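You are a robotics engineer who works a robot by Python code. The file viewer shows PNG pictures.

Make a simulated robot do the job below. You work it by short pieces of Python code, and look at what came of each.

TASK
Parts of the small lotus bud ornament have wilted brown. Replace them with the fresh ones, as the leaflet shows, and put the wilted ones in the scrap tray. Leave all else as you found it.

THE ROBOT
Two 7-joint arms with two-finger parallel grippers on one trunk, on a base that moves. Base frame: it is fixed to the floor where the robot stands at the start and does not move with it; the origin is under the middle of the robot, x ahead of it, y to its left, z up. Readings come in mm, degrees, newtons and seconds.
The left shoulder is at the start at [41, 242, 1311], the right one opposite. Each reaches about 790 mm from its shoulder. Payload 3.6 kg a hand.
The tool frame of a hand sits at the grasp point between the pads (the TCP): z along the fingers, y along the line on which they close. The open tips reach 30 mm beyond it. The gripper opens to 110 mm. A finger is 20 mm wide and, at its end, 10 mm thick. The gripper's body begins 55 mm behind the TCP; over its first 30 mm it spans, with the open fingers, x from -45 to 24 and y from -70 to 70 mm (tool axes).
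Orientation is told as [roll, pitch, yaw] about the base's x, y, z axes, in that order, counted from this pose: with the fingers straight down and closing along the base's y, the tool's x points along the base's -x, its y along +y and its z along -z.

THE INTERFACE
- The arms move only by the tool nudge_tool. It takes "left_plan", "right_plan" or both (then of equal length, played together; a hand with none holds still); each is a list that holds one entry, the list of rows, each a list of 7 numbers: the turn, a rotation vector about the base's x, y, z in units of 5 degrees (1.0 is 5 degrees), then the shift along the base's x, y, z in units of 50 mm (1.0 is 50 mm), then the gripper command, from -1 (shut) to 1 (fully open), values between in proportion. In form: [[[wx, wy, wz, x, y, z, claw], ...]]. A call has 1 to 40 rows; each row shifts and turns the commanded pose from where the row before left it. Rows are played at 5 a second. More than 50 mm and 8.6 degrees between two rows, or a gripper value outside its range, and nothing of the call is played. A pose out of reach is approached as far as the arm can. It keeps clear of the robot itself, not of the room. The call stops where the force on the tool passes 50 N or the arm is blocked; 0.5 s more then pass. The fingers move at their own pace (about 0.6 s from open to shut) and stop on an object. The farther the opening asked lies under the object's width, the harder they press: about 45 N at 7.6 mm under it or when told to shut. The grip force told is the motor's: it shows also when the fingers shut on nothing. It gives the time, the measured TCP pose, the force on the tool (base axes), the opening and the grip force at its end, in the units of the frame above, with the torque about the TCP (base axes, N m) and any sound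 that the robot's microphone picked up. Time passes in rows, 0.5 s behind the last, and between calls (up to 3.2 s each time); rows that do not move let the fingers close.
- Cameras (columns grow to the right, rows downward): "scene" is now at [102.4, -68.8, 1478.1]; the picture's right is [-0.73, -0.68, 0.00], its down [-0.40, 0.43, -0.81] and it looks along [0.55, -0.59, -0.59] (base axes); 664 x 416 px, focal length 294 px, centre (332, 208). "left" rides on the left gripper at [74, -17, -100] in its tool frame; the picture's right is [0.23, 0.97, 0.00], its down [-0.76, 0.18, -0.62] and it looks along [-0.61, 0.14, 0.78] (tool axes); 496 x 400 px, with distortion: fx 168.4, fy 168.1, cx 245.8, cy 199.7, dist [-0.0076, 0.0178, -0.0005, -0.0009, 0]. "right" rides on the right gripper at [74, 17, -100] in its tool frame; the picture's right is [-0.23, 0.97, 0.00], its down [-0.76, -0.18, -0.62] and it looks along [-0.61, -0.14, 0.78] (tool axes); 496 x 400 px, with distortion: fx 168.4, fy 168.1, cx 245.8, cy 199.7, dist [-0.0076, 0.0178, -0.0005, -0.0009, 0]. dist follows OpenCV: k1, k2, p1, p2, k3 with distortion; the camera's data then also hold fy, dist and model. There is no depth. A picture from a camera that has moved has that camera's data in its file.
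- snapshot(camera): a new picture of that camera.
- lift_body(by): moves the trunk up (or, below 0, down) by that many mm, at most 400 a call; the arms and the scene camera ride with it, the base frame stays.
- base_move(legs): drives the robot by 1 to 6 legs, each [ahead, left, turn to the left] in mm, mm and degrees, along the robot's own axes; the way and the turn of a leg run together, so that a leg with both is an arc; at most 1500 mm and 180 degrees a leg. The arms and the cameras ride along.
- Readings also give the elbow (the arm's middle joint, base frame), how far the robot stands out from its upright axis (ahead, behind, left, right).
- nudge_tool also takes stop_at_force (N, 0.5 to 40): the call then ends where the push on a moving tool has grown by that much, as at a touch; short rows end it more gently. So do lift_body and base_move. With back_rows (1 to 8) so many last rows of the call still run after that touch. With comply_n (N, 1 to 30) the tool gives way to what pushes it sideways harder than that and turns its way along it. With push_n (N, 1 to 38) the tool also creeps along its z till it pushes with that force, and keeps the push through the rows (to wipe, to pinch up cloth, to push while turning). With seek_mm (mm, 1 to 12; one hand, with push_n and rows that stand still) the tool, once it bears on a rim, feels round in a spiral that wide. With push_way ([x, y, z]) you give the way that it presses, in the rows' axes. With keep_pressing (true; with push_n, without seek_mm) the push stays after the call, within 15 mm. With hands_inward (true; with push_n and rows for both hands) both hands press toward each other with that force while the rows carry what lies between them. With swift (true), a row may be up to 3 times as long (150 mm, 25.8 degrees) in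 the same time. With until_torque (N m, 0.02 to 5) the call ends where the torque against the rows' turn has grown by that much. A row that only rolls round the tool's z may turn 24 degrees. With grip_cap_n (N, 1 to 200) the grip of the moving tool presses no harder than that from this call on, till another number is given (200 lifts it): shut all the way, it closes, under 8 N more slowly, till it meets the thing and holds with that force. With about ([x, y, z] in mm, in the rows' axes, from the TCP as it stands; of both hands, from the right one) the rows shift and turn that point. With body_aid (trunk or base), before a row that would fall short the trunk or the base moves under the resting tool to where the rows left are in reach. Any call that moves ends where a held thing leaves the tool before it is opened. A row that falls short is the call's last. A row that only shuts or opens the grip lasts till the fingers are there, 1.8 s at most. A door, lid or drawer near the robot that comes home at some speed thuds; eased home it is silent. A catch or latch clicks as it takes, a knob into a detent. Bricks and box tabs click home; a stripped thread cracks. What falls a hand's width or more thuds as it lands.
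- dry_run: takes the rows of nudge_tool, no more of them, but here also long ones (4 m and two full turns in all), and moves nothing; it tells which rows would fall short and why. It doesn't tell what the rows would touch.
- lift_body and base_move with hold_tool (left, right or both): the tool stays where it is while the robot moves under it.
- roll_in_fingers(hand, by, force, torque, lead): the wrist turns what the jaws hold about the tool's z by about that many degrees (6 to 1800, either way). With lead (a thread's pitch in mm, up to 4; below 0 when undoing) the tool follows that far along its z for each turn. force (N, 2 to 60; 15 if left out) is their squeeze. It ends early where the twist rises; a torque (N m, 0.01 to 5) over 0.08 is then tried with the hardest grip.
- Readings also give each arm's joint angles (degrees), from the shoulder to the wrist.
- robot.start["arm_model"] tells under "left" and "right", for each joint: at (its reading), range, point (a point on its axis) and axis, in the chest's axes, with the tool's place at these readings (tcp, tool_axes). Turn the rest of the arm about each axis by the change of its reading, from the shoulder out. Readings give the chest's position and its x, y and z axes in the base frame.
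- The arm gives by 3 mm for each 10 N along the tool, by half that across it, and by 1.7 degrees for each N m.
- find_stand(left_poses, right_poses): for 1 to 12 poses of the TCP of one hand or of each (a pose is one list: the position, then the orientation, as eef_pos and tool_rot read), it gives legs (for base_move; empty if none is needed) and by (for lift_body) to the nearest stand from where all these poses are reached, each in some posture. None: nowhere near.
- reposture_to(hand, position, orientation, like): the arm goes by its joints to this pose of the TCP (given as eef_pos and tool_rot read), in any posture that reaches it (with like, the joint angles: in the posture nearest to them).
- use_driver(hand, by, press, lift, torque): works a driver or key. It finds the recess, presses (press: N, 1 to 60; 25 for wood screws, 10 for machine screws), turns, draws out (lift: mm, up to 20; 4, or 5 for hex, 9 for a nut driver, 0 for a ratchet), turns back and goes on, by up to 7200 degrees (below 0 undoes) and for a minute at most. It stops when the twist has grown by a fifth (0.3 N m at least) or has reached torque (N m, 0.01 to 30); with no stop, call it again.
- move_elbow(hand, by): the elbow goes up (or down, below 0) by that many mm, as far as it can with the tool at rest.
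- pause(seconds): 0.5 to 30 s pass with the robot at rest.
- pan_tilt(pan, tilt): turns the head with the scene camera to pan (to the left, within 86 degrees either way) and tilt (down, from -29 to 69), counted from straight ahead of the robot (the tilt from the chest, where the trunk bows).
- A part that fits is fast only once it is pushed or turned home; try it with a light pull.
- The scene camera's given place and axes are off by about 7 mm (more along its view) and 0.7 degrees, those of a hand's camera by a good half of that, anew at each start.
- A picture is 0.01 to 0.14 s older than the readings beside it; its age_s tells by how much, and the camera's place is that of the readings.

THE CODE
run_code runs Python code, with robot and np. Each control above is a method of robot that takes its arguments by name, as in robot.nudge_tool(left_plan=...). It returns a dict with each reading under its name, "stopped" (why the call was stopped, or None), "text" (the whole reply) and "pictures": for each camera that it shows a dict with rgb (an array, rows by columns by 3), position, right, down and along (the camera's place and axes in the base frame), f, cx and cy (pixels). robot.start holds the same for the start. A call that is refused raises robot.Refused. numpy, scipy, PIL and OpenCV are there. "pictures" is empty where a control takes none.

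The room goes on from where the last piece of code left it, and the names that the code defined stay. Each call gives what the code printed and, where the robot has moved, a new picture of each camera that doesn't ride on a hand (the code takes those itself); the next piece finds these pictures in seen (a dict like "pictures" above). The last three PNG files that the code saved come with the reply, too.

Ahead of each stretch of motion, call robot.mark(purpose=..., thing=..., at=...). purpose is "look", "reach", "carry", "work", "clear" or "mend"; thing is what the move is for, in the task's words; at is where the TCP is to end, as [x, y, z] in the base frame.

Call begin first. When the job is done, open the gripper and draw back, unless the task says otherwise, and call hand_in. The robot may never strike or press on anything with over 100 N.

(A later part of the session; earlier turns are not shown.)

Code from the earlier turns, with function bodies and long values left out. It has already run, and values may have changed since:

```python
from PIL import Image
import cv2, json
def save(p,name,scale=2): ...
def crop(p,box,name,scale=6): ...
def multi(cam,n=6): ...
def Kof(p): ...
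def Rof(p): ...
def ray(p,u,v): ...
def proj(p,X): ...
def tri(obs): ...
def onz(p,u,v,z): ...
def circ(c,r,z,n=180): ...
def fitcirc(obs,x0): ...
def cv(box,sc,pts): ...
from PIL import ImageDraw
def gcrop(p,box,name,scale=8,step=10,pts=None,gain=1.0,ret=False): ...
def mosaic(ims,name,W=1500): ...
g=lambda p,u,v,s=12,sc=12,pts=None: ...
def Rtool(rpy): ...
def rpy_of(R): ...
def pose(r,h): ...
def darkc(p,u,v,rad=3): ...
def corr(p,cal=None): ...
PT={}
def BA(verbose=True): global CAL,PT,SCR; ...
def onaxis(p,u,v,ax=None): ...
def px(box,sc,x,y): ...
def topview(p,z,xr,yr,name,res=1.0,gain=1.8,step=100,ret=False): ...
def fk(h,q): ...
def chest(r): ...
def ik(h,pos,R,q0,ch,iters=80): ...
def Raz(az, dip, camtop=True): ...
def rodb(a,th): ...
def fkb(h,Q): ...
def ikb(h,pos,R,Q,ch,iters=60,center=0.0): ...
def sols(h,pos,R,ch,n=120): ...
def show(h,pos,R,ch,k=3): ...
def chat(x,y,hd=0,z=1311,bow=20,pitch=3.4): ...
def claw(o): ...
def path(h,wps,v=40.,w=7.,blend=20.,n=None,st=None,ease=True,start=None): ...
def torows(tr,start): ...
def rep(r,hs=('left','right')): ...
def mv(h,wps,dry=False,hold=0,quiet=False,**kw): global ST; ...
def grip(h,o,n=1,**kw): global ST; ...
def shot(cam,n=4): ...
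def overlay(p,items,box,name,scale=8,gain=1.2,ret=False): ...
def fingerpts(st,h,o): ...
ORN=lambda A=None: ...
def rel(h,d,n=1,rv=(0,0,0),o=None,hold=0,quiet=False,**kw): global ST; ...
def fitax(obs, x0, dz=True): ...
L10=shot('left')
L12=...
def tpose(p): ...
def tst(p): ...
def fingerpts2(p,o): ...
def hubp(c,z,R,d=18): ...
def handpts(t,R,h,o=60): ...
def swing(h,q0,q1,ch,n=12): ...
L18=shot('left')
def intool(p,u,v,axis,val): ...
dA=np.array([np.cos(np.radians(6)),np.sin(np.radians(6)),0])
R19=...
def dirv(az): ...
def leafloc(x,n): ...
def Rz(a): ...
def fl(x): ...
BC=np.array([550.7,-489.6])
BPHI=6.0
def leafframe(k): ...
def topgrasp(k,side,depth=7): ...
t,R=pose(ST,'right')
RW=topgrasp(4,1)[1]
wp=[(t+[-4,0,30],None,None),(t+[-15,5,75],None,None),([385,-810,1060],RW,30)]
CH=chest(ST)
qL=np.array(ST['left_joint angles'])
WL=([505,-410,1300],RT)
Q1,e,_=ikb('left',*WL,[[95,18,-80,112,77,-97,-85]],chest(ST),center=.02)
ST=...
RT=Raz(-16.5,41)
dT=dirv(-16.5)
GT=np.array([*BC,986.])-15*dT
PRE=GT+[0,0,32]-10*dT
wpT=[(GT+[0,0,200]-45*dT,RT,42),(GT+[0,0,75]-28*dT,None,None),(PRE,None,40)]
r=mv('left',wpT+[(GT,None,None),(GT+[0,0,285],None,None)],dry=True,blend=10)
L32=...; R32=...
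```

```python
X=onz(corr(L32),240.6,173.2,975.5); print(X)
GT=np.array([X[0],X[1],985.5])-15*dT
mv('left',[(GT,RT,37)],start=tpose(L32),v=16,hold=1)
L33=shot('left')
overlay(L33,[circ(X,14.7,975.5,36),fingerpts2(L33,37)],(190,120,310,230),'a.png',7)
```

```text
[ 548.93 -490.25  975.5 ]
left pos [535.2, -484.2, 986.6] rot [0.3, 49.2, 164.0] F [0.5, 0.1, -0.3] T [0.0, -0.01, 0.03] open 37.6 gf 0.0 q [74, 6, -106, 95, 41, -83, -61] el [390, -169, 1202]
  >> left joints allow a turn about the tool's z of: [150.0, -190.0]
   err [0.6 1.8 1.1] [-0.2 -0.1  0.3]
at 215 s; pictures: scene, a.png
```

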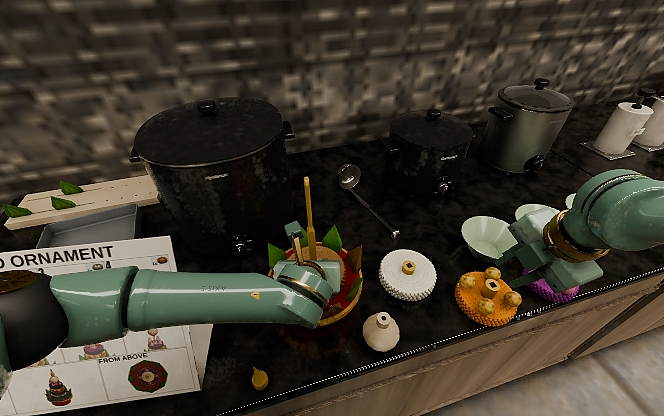

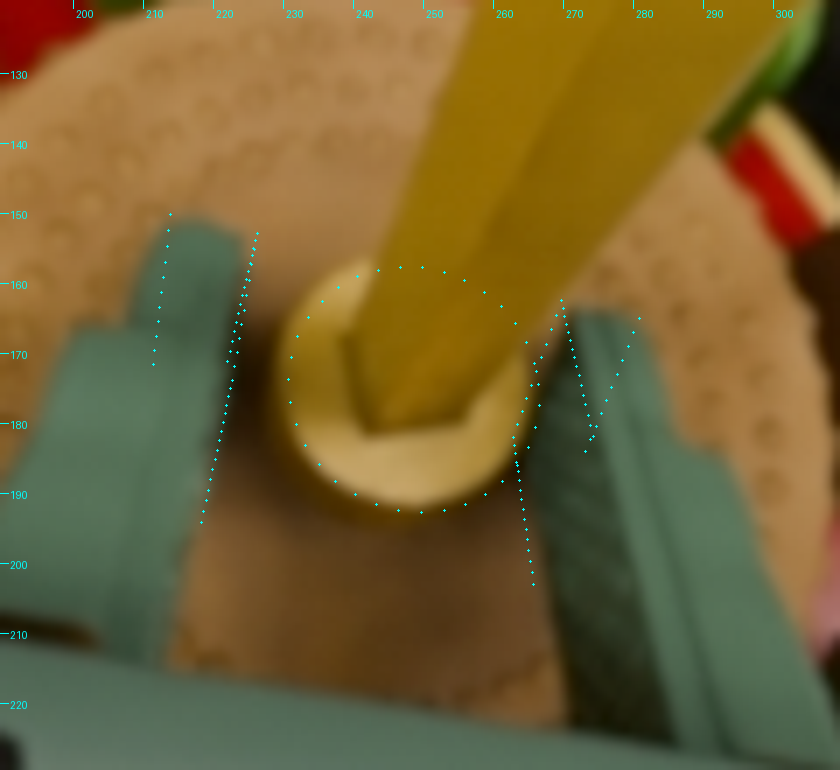

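```python
t,R=tpose(L33); X=onz(corr(L33),247,174.3,975.5); off=R.T@(X-t); print(X,off)
rel('left',R[:,1]*off[1]+[0,0,-0.5],o=0,hold=3,grip_cap_n=200)
L34=shot('left'); BRO_G=pose(ST,'left'); print(tpose(L34)[0])
robot.mark(purpose='carry',thing='wilted brown tier',at=[870,55,905])
r=rel('left',[0,0,24],n=2,stop_at_force=10,hold=2)
L35=shot('left')
mosaic([gcrop(L34,(190,120,310,230),None,6,ret=True,gain=1.3),gcrop(L35,(190,120,310,230),None,6,ret=True,gain=1.3)],'a.png')
for name,(u,v) in dict(FL=(137,440),FR=(302,402),BR=(305,277),BL=(157,284)).items(): print(name,onz(corr(R19),u/2.5,v/2.5,888).round())
gcrop(R19,(10,55,150,190),'b.png',7,gain=1.5)
```

```text
[ 549.54 -488.69  975.5 ] [ 1.22  0.9  18.08]
left pos [535.7, -484.6, 986.5] rot [0.2, 49.2, 164.0] F [-0.1, -0.6, 1.7] T [0.0, -0.08, 0.01] open 28.1 gf 45.0 q [74, 6, -106, 95, 41, -84, -61] el [392, -166, 1200]
  >> left joints allow a turn about the tool's z of: [150.0, -190.0]
[ 536.26 -485.3   986.06]
left pos [536.0, -484.5, 1009.6] rot [0.4, 49.0, 164.2] F [0.8, -3.9, -2.0] T [-0.01, 0.04, -0.03] open 28.1 gf 44.9 q [76, 7, -105, 98, 44, -86, -62] el [396, -164, 1211]
  >> left joints allow a turn about the tool's z of: [150.0, -200.0]
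FL [706. 158. 888.]
FR [732. -69. 888.]
BR [917. -39. 888.]
BL [946. 199. 888.]
at 218 s; pictures: scene, a.png, b.png
```

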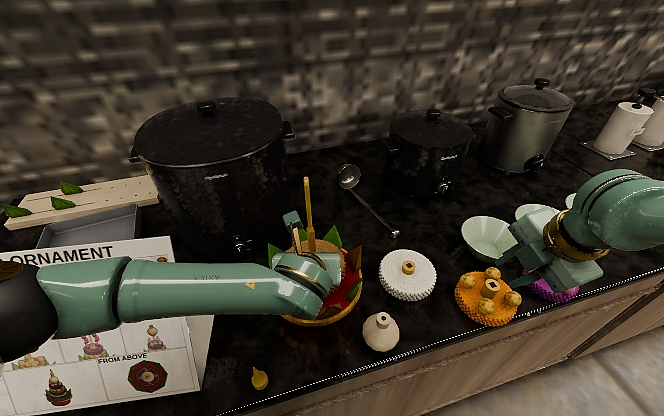

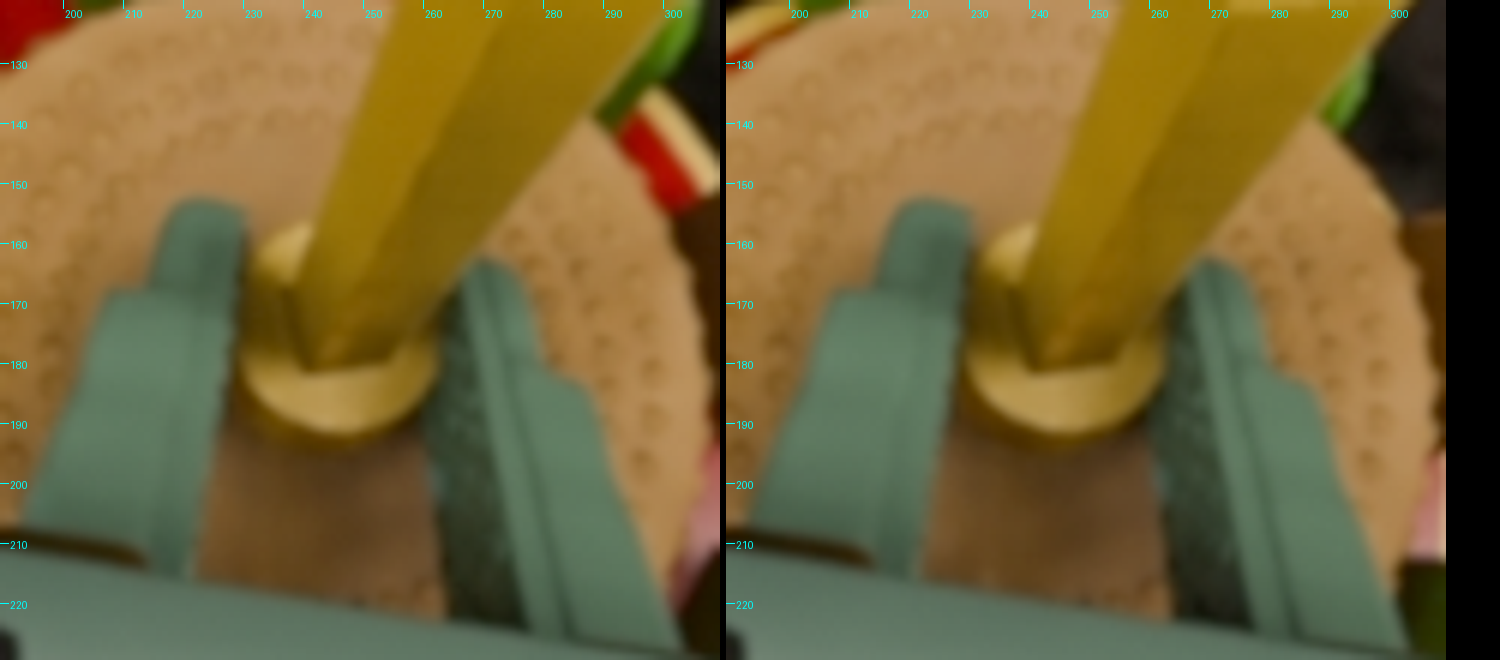

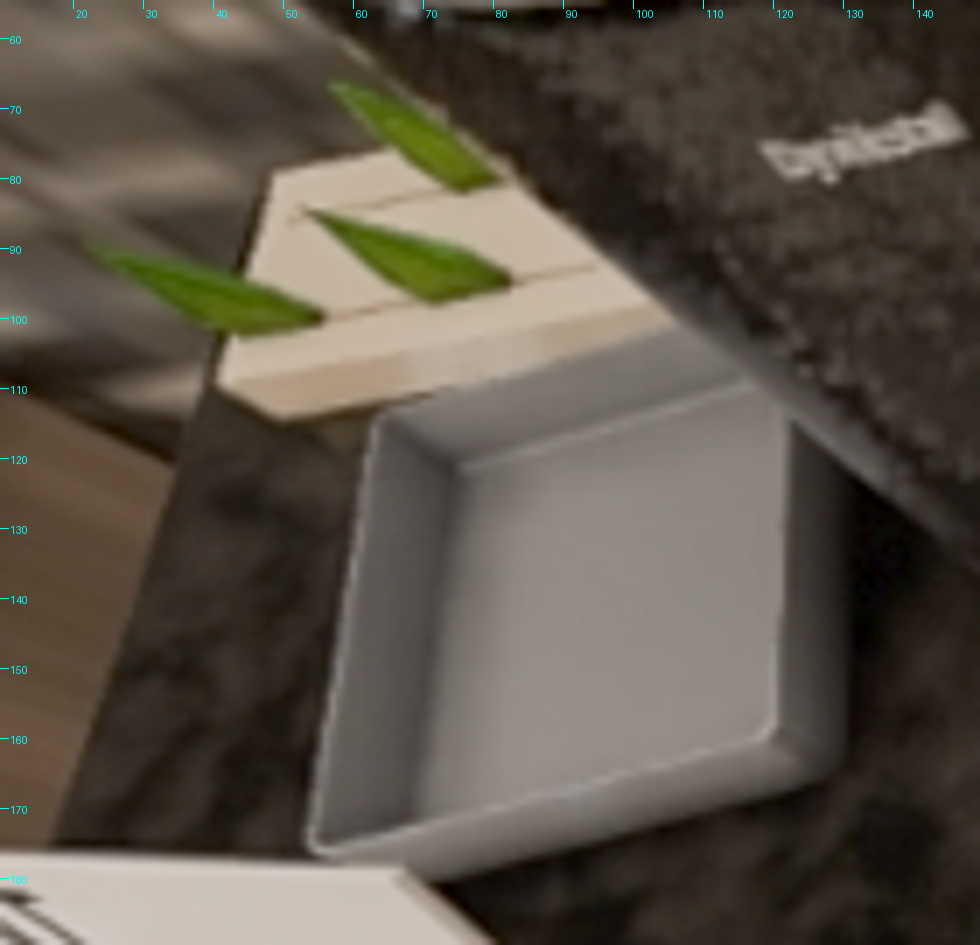

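```python
t,R=pose(ST,'left')
tr1,s0=path('left',[(t+[0.1,-0.8,10],None,None),(t+[0.1,-0.8,255],None,None)],v=24,ease=False,blend=0)
tr2,_=path('left',[(t+[0.1,-0.8,280],None,None),([510,-330,1300],Raz(-5,41),None),([400,60,1290],Raz(15,41),None)],start=tr1[-1][:2],blend=14)
rows_=torows(tr1+tr2,s0); d=robot.dry_run(left_plan=[rows_])['text']; print(len(rows_),d)
if 'every row' in d:
    r=robot.nudge_tool(left_plan=[rows_]); ST=r; rep(r,('left',)); print(r['stands out'])
    S36=shot('scene');L36=shot('left')
    gcrop(S36,(255,165,375,335),'b.png',6,gain=1.3); save(L36,'a.png',2)
RTR=Raz(-55,41)
print(robot.find_stand(left_poses=[[*(np.array([875,35,914])-15*dirv(-55)),*rpy_of(RTR)]])['text'])
for c,dip in (((1020,180,888),30),((1095,185,888),22),((1020,300,888),30)): print(robot.find_stand(left_poses=[[*c,*rpy_of(Raz(0,dip))]])['text'])
```

```text
28 every row is in reach
left pos [451.2, -114.6, 1295.7] rot [0.2, 48.7, -174.2] F [0.7, 0.5, -2.2] T [-0.01, 0.04, 0.04] open 28.1 gf 45.2 q [110, 77, -78, 144, 102, -106, -76] el [186, 122, 1344]
  >> left hand out of reach, approached as far as the arm can: row 23 (row 23: joint 4 at its end (1 is at the shoulder); short by 28.0 mm and 1.0 degrees)
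  >> left joints allow a turn about the tool's z of: [90.0, -240.0]
[428.0, 322.0, 603.0, 623.0]
legs: [[0.0, 375.0, 0.0], [0.0, 0.0, -30.0]]
by: -400.0
legs: [[0.0, 450.0, 0.0], [0.0, 0.0, -30.0]]
by: -400.0
legs: [[0.0, 600.0, 0.0], [0.0, 0.0, -60.0]]
by: -400.0
legs: [[0.0, 525.0, 0.0], [0.0, 0.0, -30.0]]
by: -400.0
at 223 s; pictures: scene, b.png, a.png
```

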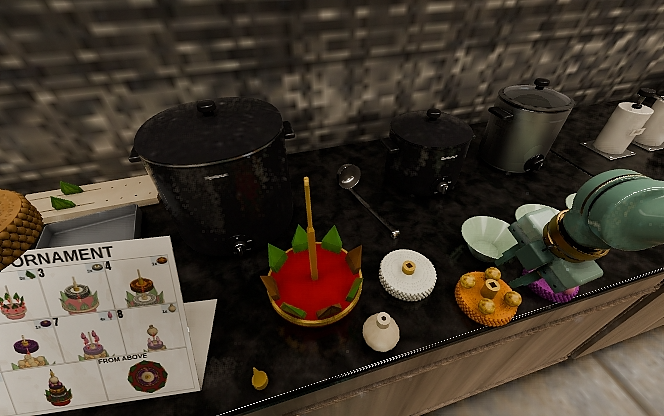

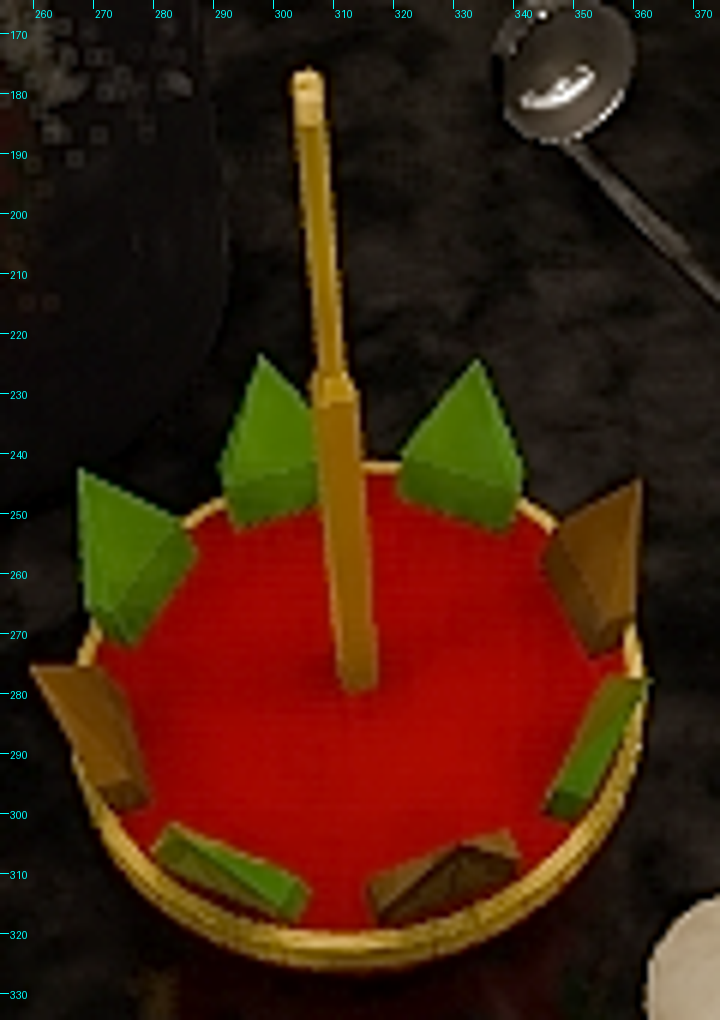

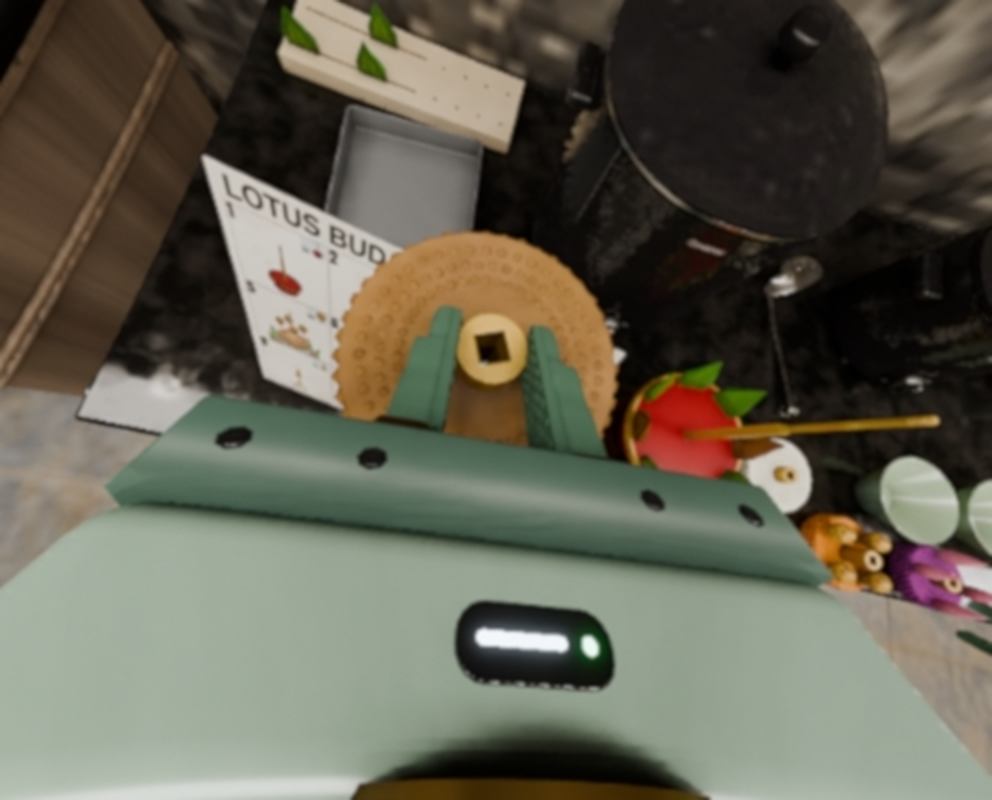

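```python
def floorview(p):
    xs=np.arange(600,-1400,-4.); ys=np.arange(1200,-1600,-4.)
    X,Y=np.meshgrid(xs,ys,indexing='ij'); Pw=np.stack([X.ravel(),Y.ravel(),np.zeros(X.size)],1); q=proj(corr(p),Pw).astype(np.float32)
    q[(Pw-p['position'])@p['along']<100]=-10
    a=cv2.remap(p['rgb'],q[:,0].reshape(X.shape),q[:,1].reshape(X.shape),cv2.INTER_LINEAR); im=Image.fromarray(a); d=ImageDraw.Draw(im)
    for x in range(-1000,600,500):
        for y in range(-1500,1200,500): d.text(((1200-y)/4,(600-x)/4),f'+{x},{y}',fill=(0,255,255))
    return im
mosaic([floorview(R32),floorview(L18),floorview(L12),floorview(L10)],'a.png')
```

```text
code63:4: RuntimeWarning: overflow encountered in cast
  X,Y=np.meshgrid(xs,ys,indexing='ij'); Pw=np.stack([X.ravel(),Y.ravel(),np.zeros(X.size)],1); q=proj(corr(p),Pw).astype(np.float32)
at 223 s; pictures: a.png
```

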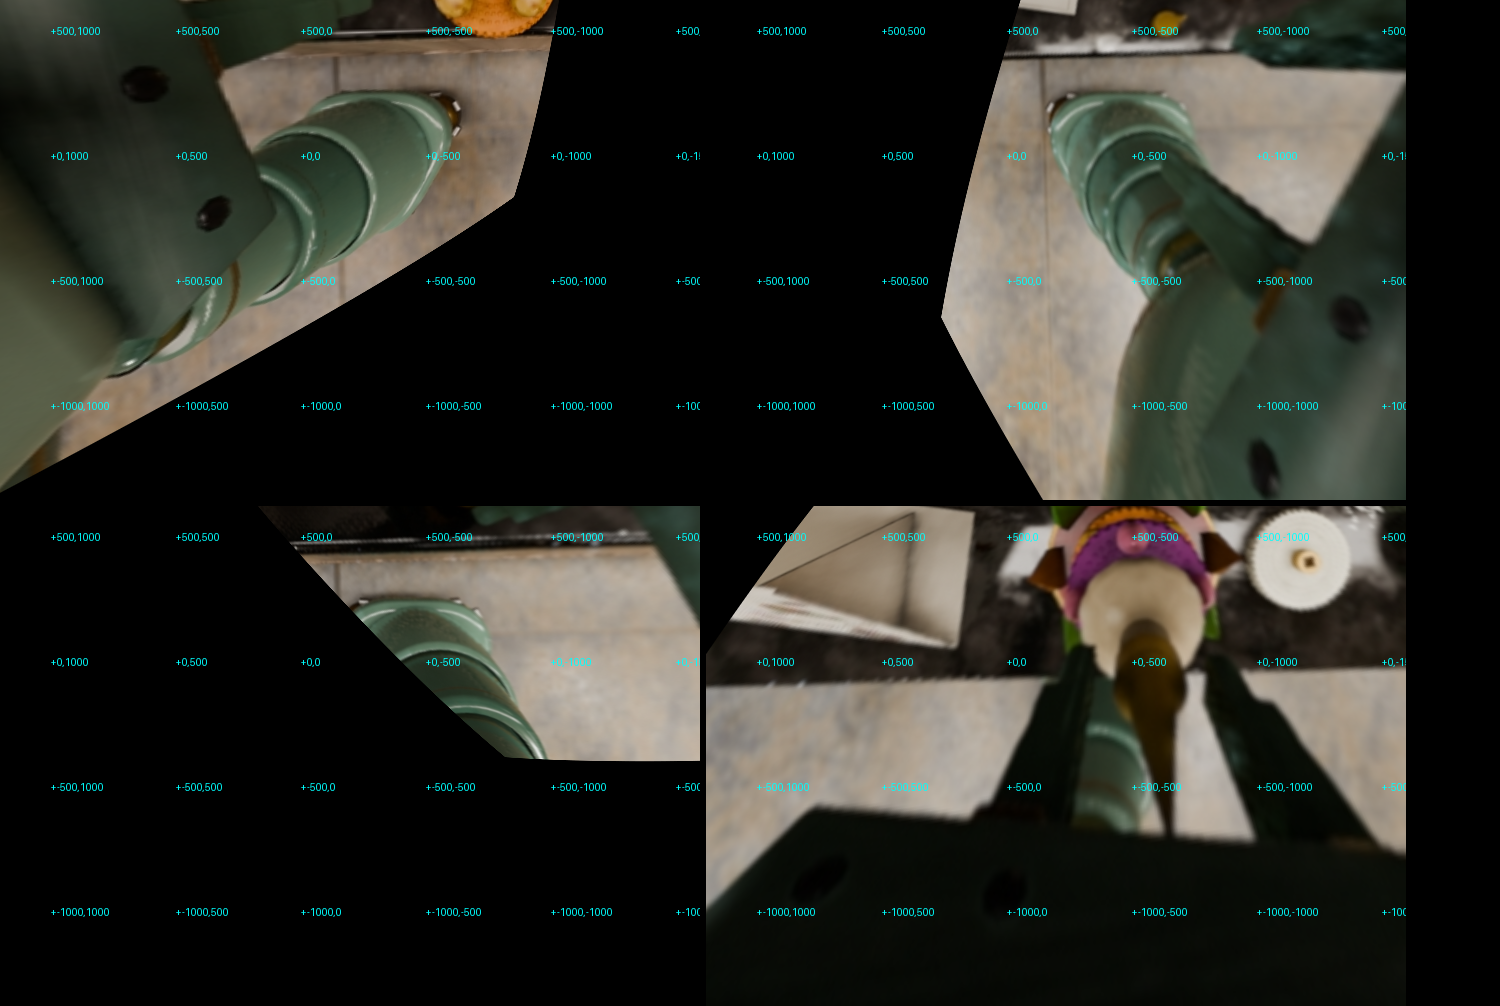

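```python
def leg_to(x,y,hd):
    x0,y0,h0=ST['robot x, y, heading']; d=Rz(-h0)[:2,:2]@np.array([x-x0,y-y0]); th=np.radians(hd-h0)
    if abs(th)>1e-3: d=(Rz(-np.degrees(th)/2)[:2,:2]@d)*(th/2)/np.sin(th/2)
    return [float(d[0]),float(d[1]),float(hd-h0)]
def drive(legs,**kw):
    global ST
    r=robot.base_move(legs=legs,**kw); ST=r; rep(r); print('base',r['robot x, y, heading'],'chest',r['chest position'],'t',r['time']); return r
def look_at(X):
    global ST
    c,C=chest(ST); d=C.T@(np.array(X,float)-c)-[20,0,160]
    pan=np.clip(np.degrees(np.arctan2(d[1],d[0])),-86,86); tilt=np.clip(np.degrees(np.arctan2(-d[2],np.hypot(d[0],d[1])-70)),-29,69)
    ST=robot.pan_tilt(pan=float(pan),tilt=float(tilt)); print('head',ST['head pan, tilt'])
lg=leg_to(65,240,-60); print(lg)
drive([lg])
robot.mark(purpose='carry',thing='wilted brown tier',at=[866,47,914])
look_at([900,130,880])
S37=shot('scene');L37=shot('left')
save(S37,'a.png',2); save(L37,'b.png',2)
```

```text
[-335.4038770875188, 603.0880306922992, -60.1]
left pos [531.5, 57.7, 1295.4] rot [0.2, 48.7, 126.1] F [-0.7, 0.1, -1.7] T [0.01, 0.0, 0.0] open 28.1 gf 45.3 q [110, 77, -78, 144, 102, -106, -76] el [603, 406, 1342]
right pos [-101.9, -232.5, 1061.0] rot [-17.9, -0.4, 35.9] F [0.1, 0.2, 0.6] T [0.0, -0.01, -0.03] open 30.6 gf 0.0 q [38, 98, -54, 135, 88, -67, -31] el [-385, -70, 1335]
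  >> cut short: leg 1
base [62.9, 246.4, -59.7] chest [81.7, 230.5, 1312.1] t 228.2
head [52.5, 36.6]
at 230 s; pictures: scene, a.png, b.png
```

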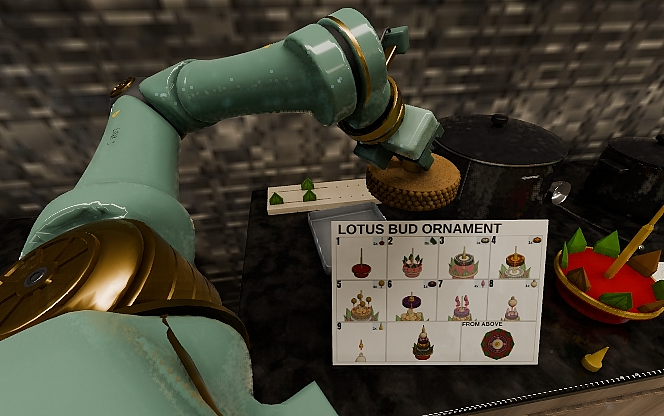

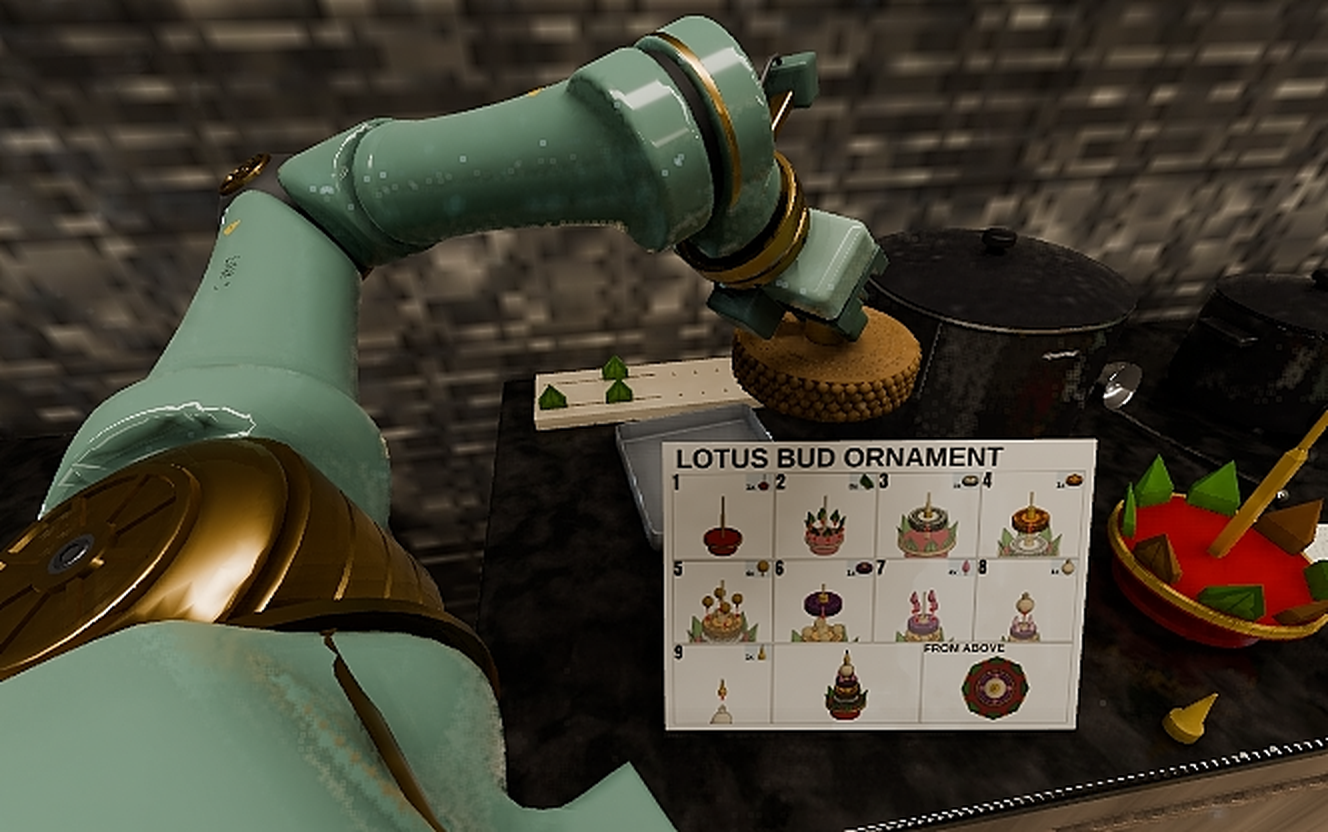

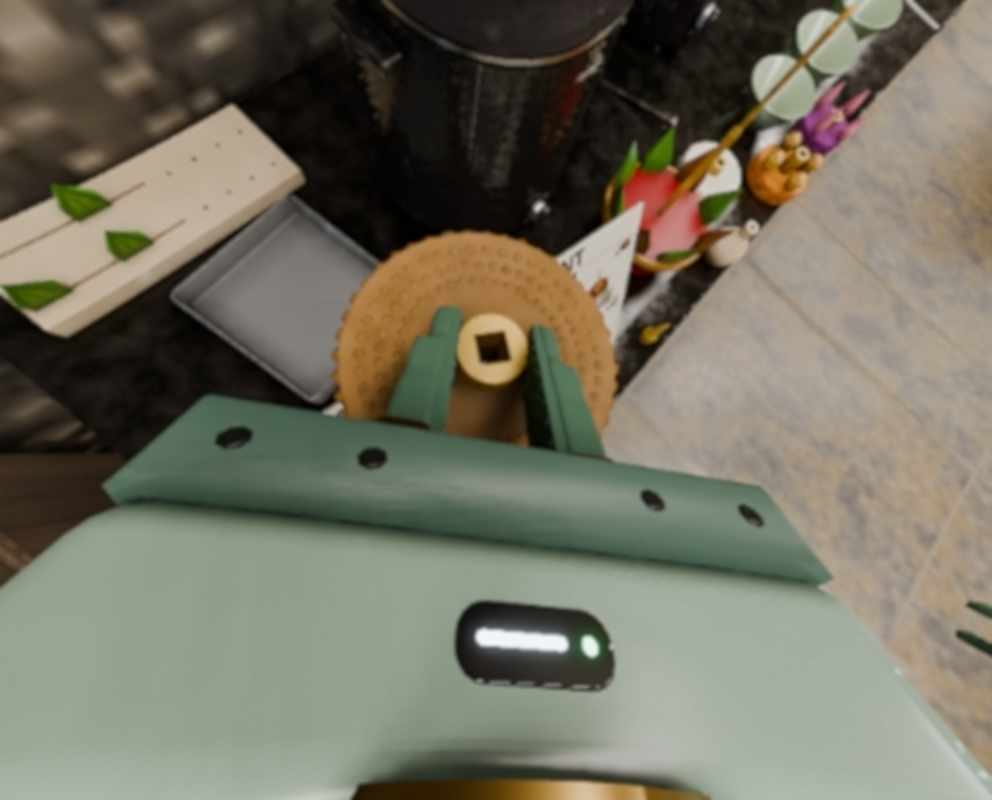

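```python
T_={'BL':[(L37,85,148),(L36,174.5,51.5),(S37,308,211.5),(R19,62.5,114.3)],'BR':[(L37,145.5,97.5),(L36,241.5,73),(S37,371.5,202)],
'FL':[(L37,157,201),(R19,53.7,175.7),(S37,326,271)],'FR':[(R19,120,159)]}
for n,o in T_.items():
    print(n,tri([(corr(p),u,v) for p,u,v in o]) if len(o)>1 else onz(corr(o[0][0]),*o[0][1:],892))
LFL=np.array([[412.8,-239.1,853],[563.1,-259.4,1114.3],[615.7,158.5,1118],[464.8,177,853],[606,-264,851],[658,152,851]])
def lf_pts():
    a,b,c,d,e,f=LFL; X=[]
    for s in np.linspace(0,1,25):
        for u in np.linspace(0,1,30): X.append((a*(1-s)+b*s)*(1-u)+(d*(1-s)+c*s)*u)
        X+= [f*(1-s)+d*s, f*(1-s)+c*s]
    return np.array(X)
LFP=lf_pts()
def segd(P,a,b):
    ab=b-a; s=np.clip((P-a)@ab/(ab@ab),0,1); return np.linalg.norm(P-a-s[:,None]*ab,axis=1).min()
def clear(h,q,ch):
    t,R,pts,_=fkb(h,np.array([q],float)); c,C=ch; P=pts[0]@C.T+c; T=c+C@t[0]; H=handpts(T,C@R[0],h)
    return dict(upper=round(segd(LFP,P[1],P[3])),fore=round(segd(LFP,P[3],P[5])),wrist=round(segd(LFP,P[5],T)),hand=round(min(np.linalg.norm(LFP-x,axis=1).min() for x in H)),el=P[3].round().tolist())
CH=chest(ST); RTR=Raz(-55,41); TRP=np.array([872,38,915.])-15*dirv(-55)
wp=[([700,70,1270],RTR,None),(TRP+[-30,10,250],None,None),(TRP+[0,0,120],None,None),(TRP+[0,0,20],None,None)]
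q=np.array([ST['left_joint angles']],float)
for p_,R_,_ in path('left',wp)[0][1::2]:
    q,e,_=ikb('left',p_,R_,q,CH,20); print(p_.round(),q.round(),e.round(),clear('left',q[0],CH))
mv('left',wp+[(TRP+[0,0,-6],None,None)],dry=True)
```

```text
BL (array([941.85, 193.66, 893.01]), [[-0.2, -0.9], [-0.6, 0.7], [0.1, 0.7], [-0.7, -1.0]])
BR (array([983.89, -33.41, 877.59]), [[-1.0, -0.2], [-0.3, -0.7], [1.1, 0.8]])
FL (array([702.22, 162.61, 883.17]), [[-0.7, 0.1], [1.7, 2.2], [0.1, -2.4]])
FR [735.53 -69.26 892.  ]
[ 590.   62. 1287.] [[104.  84. -77. 136.  95. -94. -93.]] [0.] {'upper': 342, 'fore': 298, 'wrist': 170, 'hand': 145, 'el': [595.0, 441.0, 1328.0]}
[ 667.   67. 1275.] [[ 100.   89.  -79.  124.   91.  -80. -113.]] [0.] {'upper': 352, 'fore': 280, 'wrist': 169, 'hand': 138, 'el': [586.0, 463.0, 1321.0]}
[ 736.   67. 1242.] [[  96.   89.  -82.  111.   87.  -66. -129.]] [0.] {'upper': 350, 'fore': 252, 'wrist': 180, 'hand': 130, 'el': [587.0, 462.0, 1317.0]}
[ 797.   63. 1193.] [[  91.   85.  -87.   97.   87.  -52. -143.]] [0.] {'upper': 336, 'fore': 223, 'wrist': 198, 'hand': 121, 'el': [594.0, 443.0, 1311.0]}
[ 841.   58. 1133.] [[  86.   80.  -91.   83.   89.  -39. -156.]] [0.] {'upper': 312, 'fore': 196, 'wrist': 196, 'hand': 123, 'el': [603.0, 416.0, 1300.0]}
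[ 858.   52. 1056.] [[  78.   73.  -94.   72.   92.  -25. -166.]] [0.] {'upper': 277, 'fore': 160, 'wrist': 173, 'hand': 133, 'el': [608.0, 385.0, 1278.0]}
[863.  50. 978.] [[  56.   65.  -74.   60.   96.  -20. -172.]] [48.] {'upper': 227, 'fore': 130, 'wrist': 161, 'hand': 132, 'el': [599.0, 360.0, 1221.0]}
[863.  50. 935.] [[  39.   55.  -44.   51.   92.  -27. -172.]] [111.] {'upper': 196, 'fore': 113, 'wrist': 154, 'hand': 136, 'el': [577.0, 345.0, 1164.0]}
17 rows: left hand would fall short: row 14, 15, 16 (row 14: joint 7 at its end (1 is at the shoulder); short by 10.0 mm and 0.0 degrees; another posture of the arm reaches the last pose; with body_aid the robot looks for a place from which the rows are in reach)
at 230 s; pictures: scene
```

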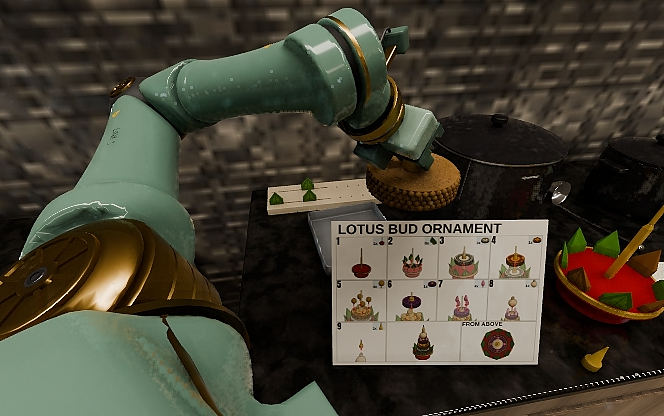

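```python
for az in (-38,-30):
    RTR=Raz(az,41); TRP=np.array([872,38,915.])-15*dirv(az)
    wp=[([700,70,1270],RTR,None),(TRP+[-25,10,250],None,None),(TRP+[0,0,120],None,None),(TRP+[0,0,45],None,None)]
    q=np.array([ST['left_joint angles']],float)
    for p_,R_,_ in path('left',wp+[(TRP+[0,0,-6],None,None)])[0]:
        q,e,_=ikb('left',p_,R_,q,CH,20)
    print(az,q.round(),e.round(),clear('left',q[0],CH))
    r=mv('left',wp+[(TRP+[0,0,-6],None,None)],dry=True)
    if 'every row' in r['text']: break
if 'every row' in r['text']:
    mv('left',wp,hold=1); print(clear('left',ST['left_joint angles'],chest(ST)))
    L38=shot('left');S38=shot('scene'); save(L38,'a.png',2.5)
```

```text
-38 [[  60.   56.  -93.   53.   34.  -18. -100.]] [0.] {'upper': 178, 'fore': 83, 'wrist': 118, 'hand': 132, 'el': [593.0, 315.0, 1200.0]}
17 rows: every row is in reach
left pos [859.0, 49.3, 960.9] rot [0.2, 48.9, 142.2] F [-0.4, 0.2, -1.1] T [0.02, 0.01, -0.04] open 28.0 gf 45.0 q [66, 63, -93, 65, 43, -25, -106] el [602, 343, 1234]
  >> left joints allow a turn about the tool's z of: [120.0, -360.0]
   err [-1.2  2.1  0.9] [-0.   0.2  0. ]
{'upper': 217, 'fore': 98, 'wrist': 127, 'hand': 137, 'el': [604.0, 343.0, 1232.0]}
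at 234 s; pictures: scene, a.png
```

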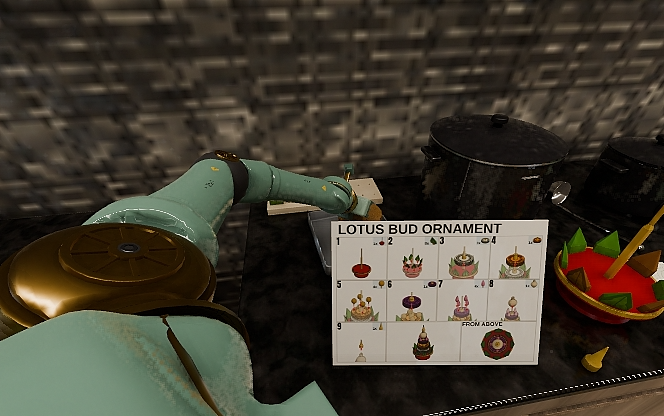

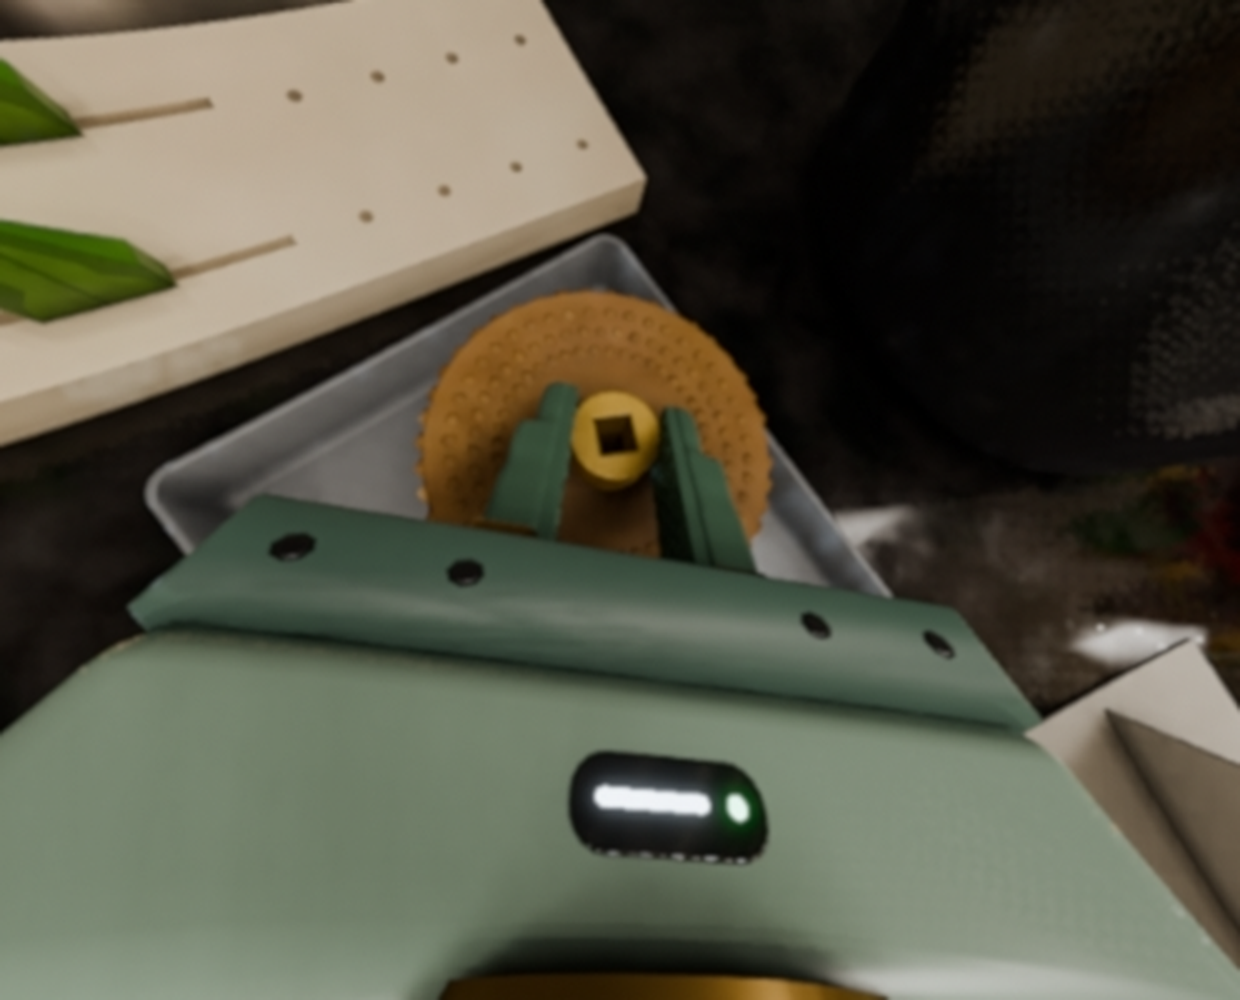

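```python
cl=corr(L38); f_=lambda x,y,z=887:onz(cl,x/2.5-.5,y/2.5-.5,z)[:2]
cen=onz(cl,246.5,174.3,950)[:2]; print(cen)
for a,b_ in ((f_(200,455),f_(560,255)),(f_(660,292),f_(870,575))):
    n_=np.array([-(b_-a)[1],(b_-a)[0]])/np.linalg.norm(b_-a); print(a,b_,abs((cen-a)@n_))
print([f_(x,y,873) for x,y in[(366,216),(516,167),(582,145),(294,96),(520,40)]],[PT[n] for n in('h11','h13','h14','h21','h24')])
```

```text
[869.77  38.52]
[950.63 176.86] [979.17  -1.47] 101.71016435071513
[941.27 -40.13] [760.43 -63.56] 87.18593508578414
[array([1042.88,   73.9 ]), array([1045.05,  -10.03]), array([1046.04,  -52.03]), array([1112.52,   76.4 ]), array([1116.42,  -49.98])] [array([1042.6 ,   72.37,  873.48]), array([1042.47,  -11.4 ,  875.58]), array([1047.39,  -53.39,  873.22]), array([1113.83,   74.3 ,  872.79]), array([1117.04,  -51.1 ,  873.52])]
at 234 s; pictures: none, as the robot has not moved
```

```python
rel('left',[0,0,-38],n=3,quiet=True)
r=rel('left',[0,0,-20],n=8,stop_at_force=4,hold=2)
print(clear('left',ST['left_joint angles'],chest(ST)))
if r['stopped']:
    robot.mark(purpose='clear',thing='wilted brown tier',at=[780,200,1080])
    grip('left',44)
    L39=shot('left'); save(L39,'a.png',2.5)
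```

```text
STOPPED: stopped in row 5 (left hand): the force on the tool changed by as much as was asked; the commanded pose now lies on the row's line, as far along as the tool got
left pos [859.5, 46.8, 915.6] rot [0.0, 49.0, 142.0] F [0.6, -0.3, 0.9] T [-0.01, -0.07, 0.01] open 28.0 gf 44.7 q [59, 57, -91, 55, 36, -19, -102] el [591, 321, 1202]
  >> left joints allow a turn about the tool's z of: [150.0, -360.0]
  >> stopped in row 5 (left hand): the force on the tool changed by as much as was asked; the commanded pose now lies on the row's line, as far along as the tool got
{'upper': 183, 'fore': 84, 'wrist': 119, 'hand': 133, 'el': [593.0, 319.0, 1202.0]}
left pos [859.1, 46.6, 915.1] rot [0.0, 49.0, 142.0] F [-0.2, -1.4, -0.1] T [-0.01, -0.01, -0.01] open 43.7 gf 0.0 q [59, 57, -91, 55, 35, -19, -102] el [595, 320, 1202]
  >> left joints allow a turn about the tool's z of: [150.0, -360.0]
at 237 s; pictures: scene, a.png
```

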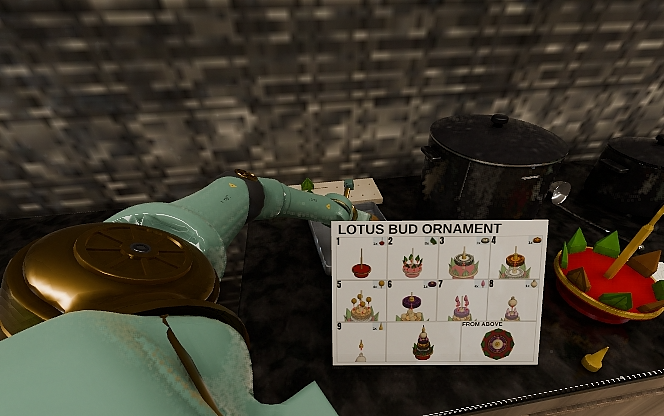

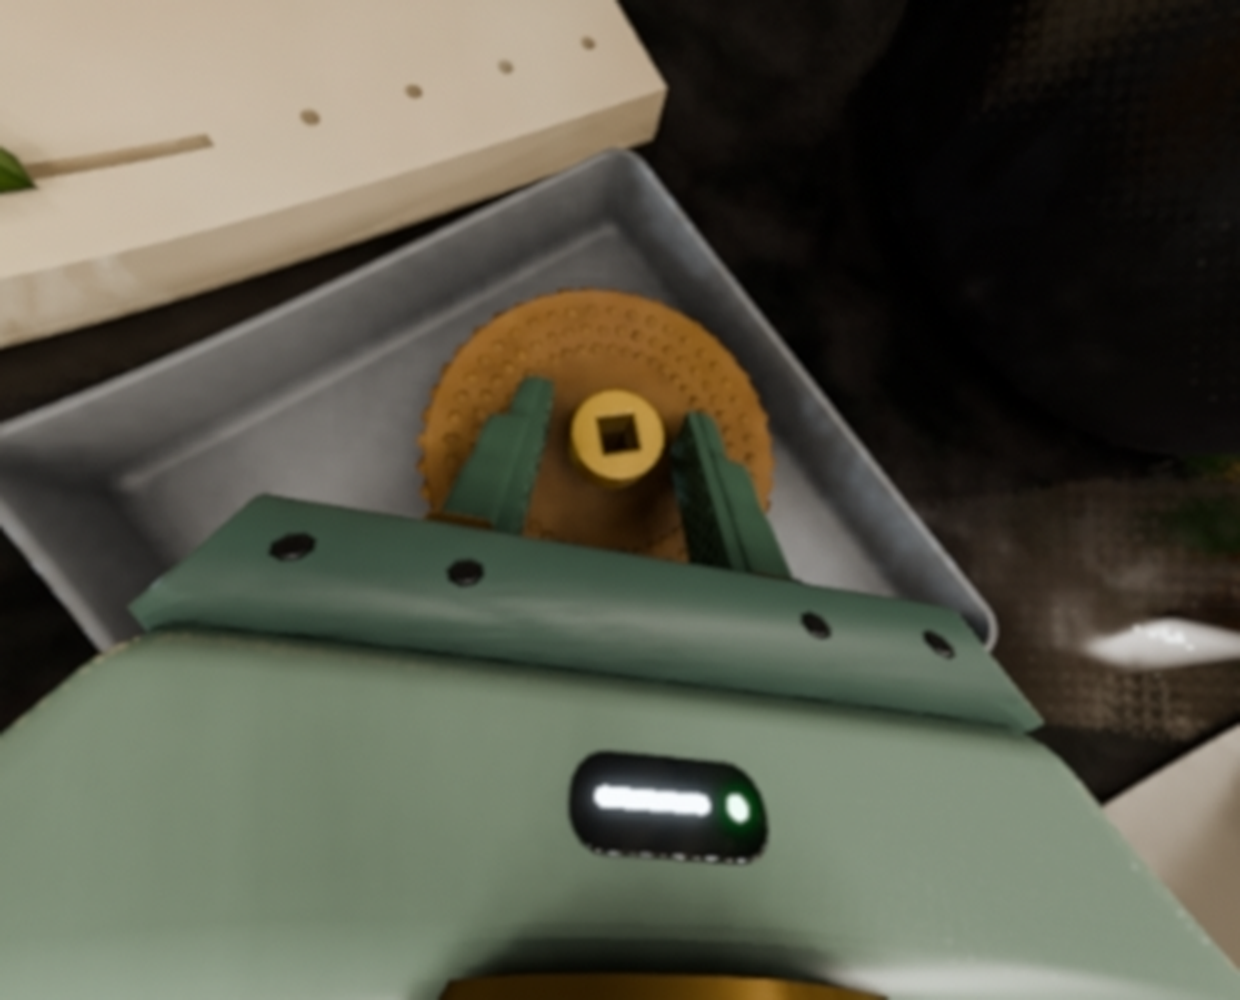

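```python
def rob2w(p,az=None,dip=None,base=None):
    x,y,h=base or ST['robot x, y, heading']; P_=Rz(h)@np.array(p,float)+[x,y,0]
    return P_ if az is None else (P_,Raz(az+h,dip))
t,R=pose(ST,'left'); CP,CR=rob2w([445,325,1240],5,35)
wp=[(t+[-5,5,60],None,None),([815,75,1170],None,None),([700,60,1245],Raz(-48,36),None),(CP,CR,60)]
r=mv('left',wp,dry=True)
if 'every row' in r['text']:
    mv('left',wp)
    S40=shot('scene'); gcrop(S40,(250,160,420,290),'a.png',6,gain=1.3)
    robot.mark(purpose='reach',thing='wilted leaf at the front',at=[444,-501,944])
    drive([leg_to(50,-500,0)])
    look_at([530,-500,930])
    S41=shot('scene'); L41=shot('left')
```

```text
15 rows: every row is in reach
left pos [568.4, 26.0, 1240.3] rot [-0.2, 55.2, 125.2] F [-0.4, 0.6, -0.1] T [0.01, 0.01, 0.0] open 60.0 gf 0.0 q [85, 79, -74, 141, 71, -90, -83] el [602, 414, 1317]
  >> left joints allow a turn about the tool's z of: [90.0, -250.0]
   err [ 0.4 -0.1  0.3] [-0.1 -0.2  0.1]
left pos [495.9, -190.6, 1242.2] rot [-0.1, 55.2, -175.4] F [-0.2, -1.0, 0.0] T [0.02, -0.03, 0.01] open 60.0 gf 0.1 q [85, 79, -74, 141, 71, -90, -83] el [184, 34, 1313]
right pos [379.5, -901.5, 1061.0] rot [-17.9, -0.4, 95.3] F [0.0, 0.5, -0.5] T [-0.04, 0.03, 0.0] open 30.6 gf 0.1 q [37, 97, -54, 134, 86, -67, -31] el [96, -1061, 1339]
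  >> cut short: leg 1
base [52.3, -510.4, -0.4] chest [72.2, -507.5, 1317.6] t 245.7
head [1.3, 53.3]
at 247 s; pictures: scene, a.png
```

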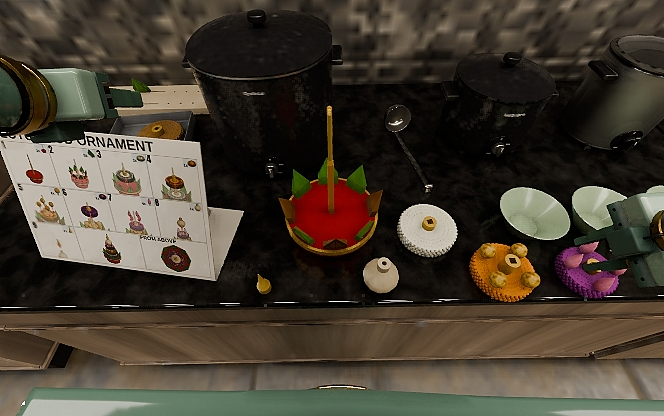

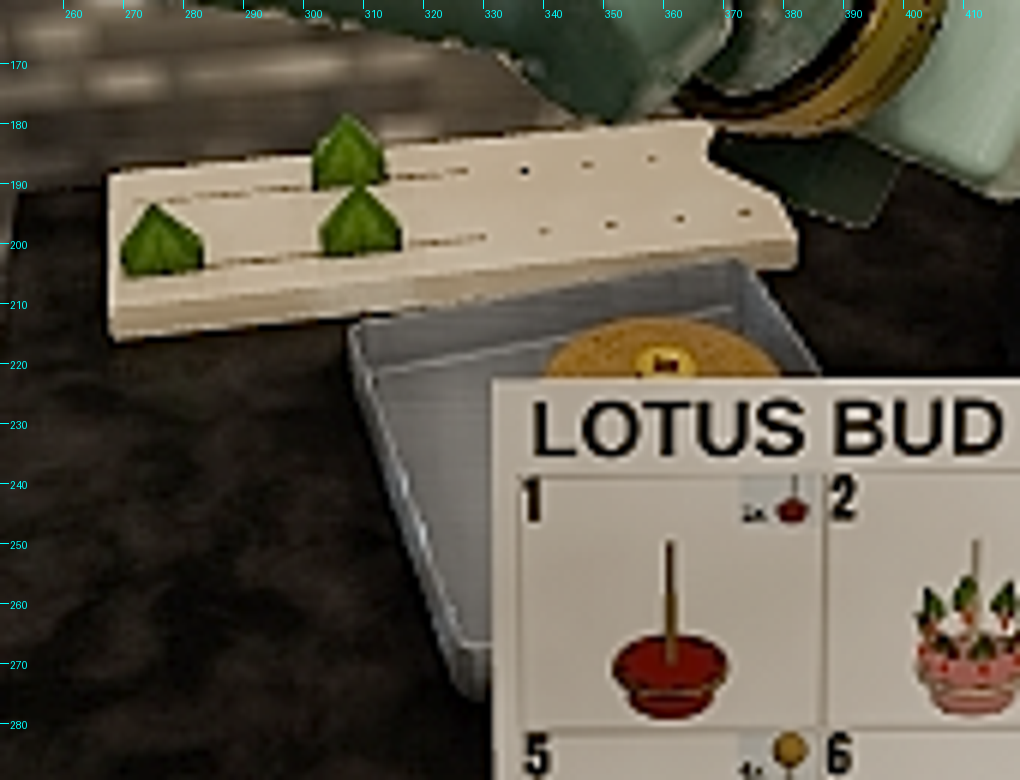

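```python
def leafpts(k,c=None,phi=None,dz=0):
    c=BC if c is None else c; phi=BPHI if phi is None else phi
    V=[[82.2,23.2,927.2],[86.9,23.7,944.2],[109.8,0,989],[86.9,-23.7,944.2],[82.2,-23.2,927.2],[82.2,23.2,927.2],[94.3,23.2,927],[99,23.9,942],[109.8,0,989],[99,-23.9,942],[94.3,-23.2,927],[94.3,23.2,927]]
    V=np.array(V,float); X=np.concatenate([np.linspace(a,b,8,endpoint=False) for a,b in zip(V[:-1],V[1:])]+[np.linspace(V[1],V[7],4),np.linspace(V[3],V[9],4)])
    return np.array([*c,dz])+X@Rz(phi+45*k).T
def edgegrasp(slot,az,dip,h=3.):
    # slot: centre of the slot at the surface; az: direction the fingers point (toward the leaf's inner side)
    R=Raz(az,dip); corner=np.array(slot,float)+2.3*dirv(az)+[0,0,h]
    return corner-R@[-10,0,30],R
SL4=np.array([*BC,927.])+88.3*dirv(BPHI+180)
GE,RE=edgegrasp(SL4,6,36); print(GE)
PRE=GE-32*dA+[0,0,22]
wp=[([470,-370,1190],RE,None),(PRE+[-5,10,90],None,62),(PRE,None,60)]
r=mv('left',wp+[(GE,None,None),(GE+[0,0,60],None,None)],dry=True)
if 'every row' in r['text']:
    mv('left',wp,hold=1)
    L42=shot('left'); print(tpose(L42)[0],PRE)
    overlay(L42,[leafpts(4),leafpts(3),leafpts(5),fingerpts2(L42,60)],(150,80,350,230),'a.png',6)
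```

```text
[ 446.88 -500.51  955.72]
16 rows: left hand would fall short: row 3, 4, 5, 6, 7, 8, 9 (row 3: joint 4 at its end (1 is at the shoulder); short by 38.0 mm and 0.0 degrees; another posture of the arm reaches the last pose; with body_aid the robot looks for a place from which the rows are in reach)
at 247 s; pictures: scene
```

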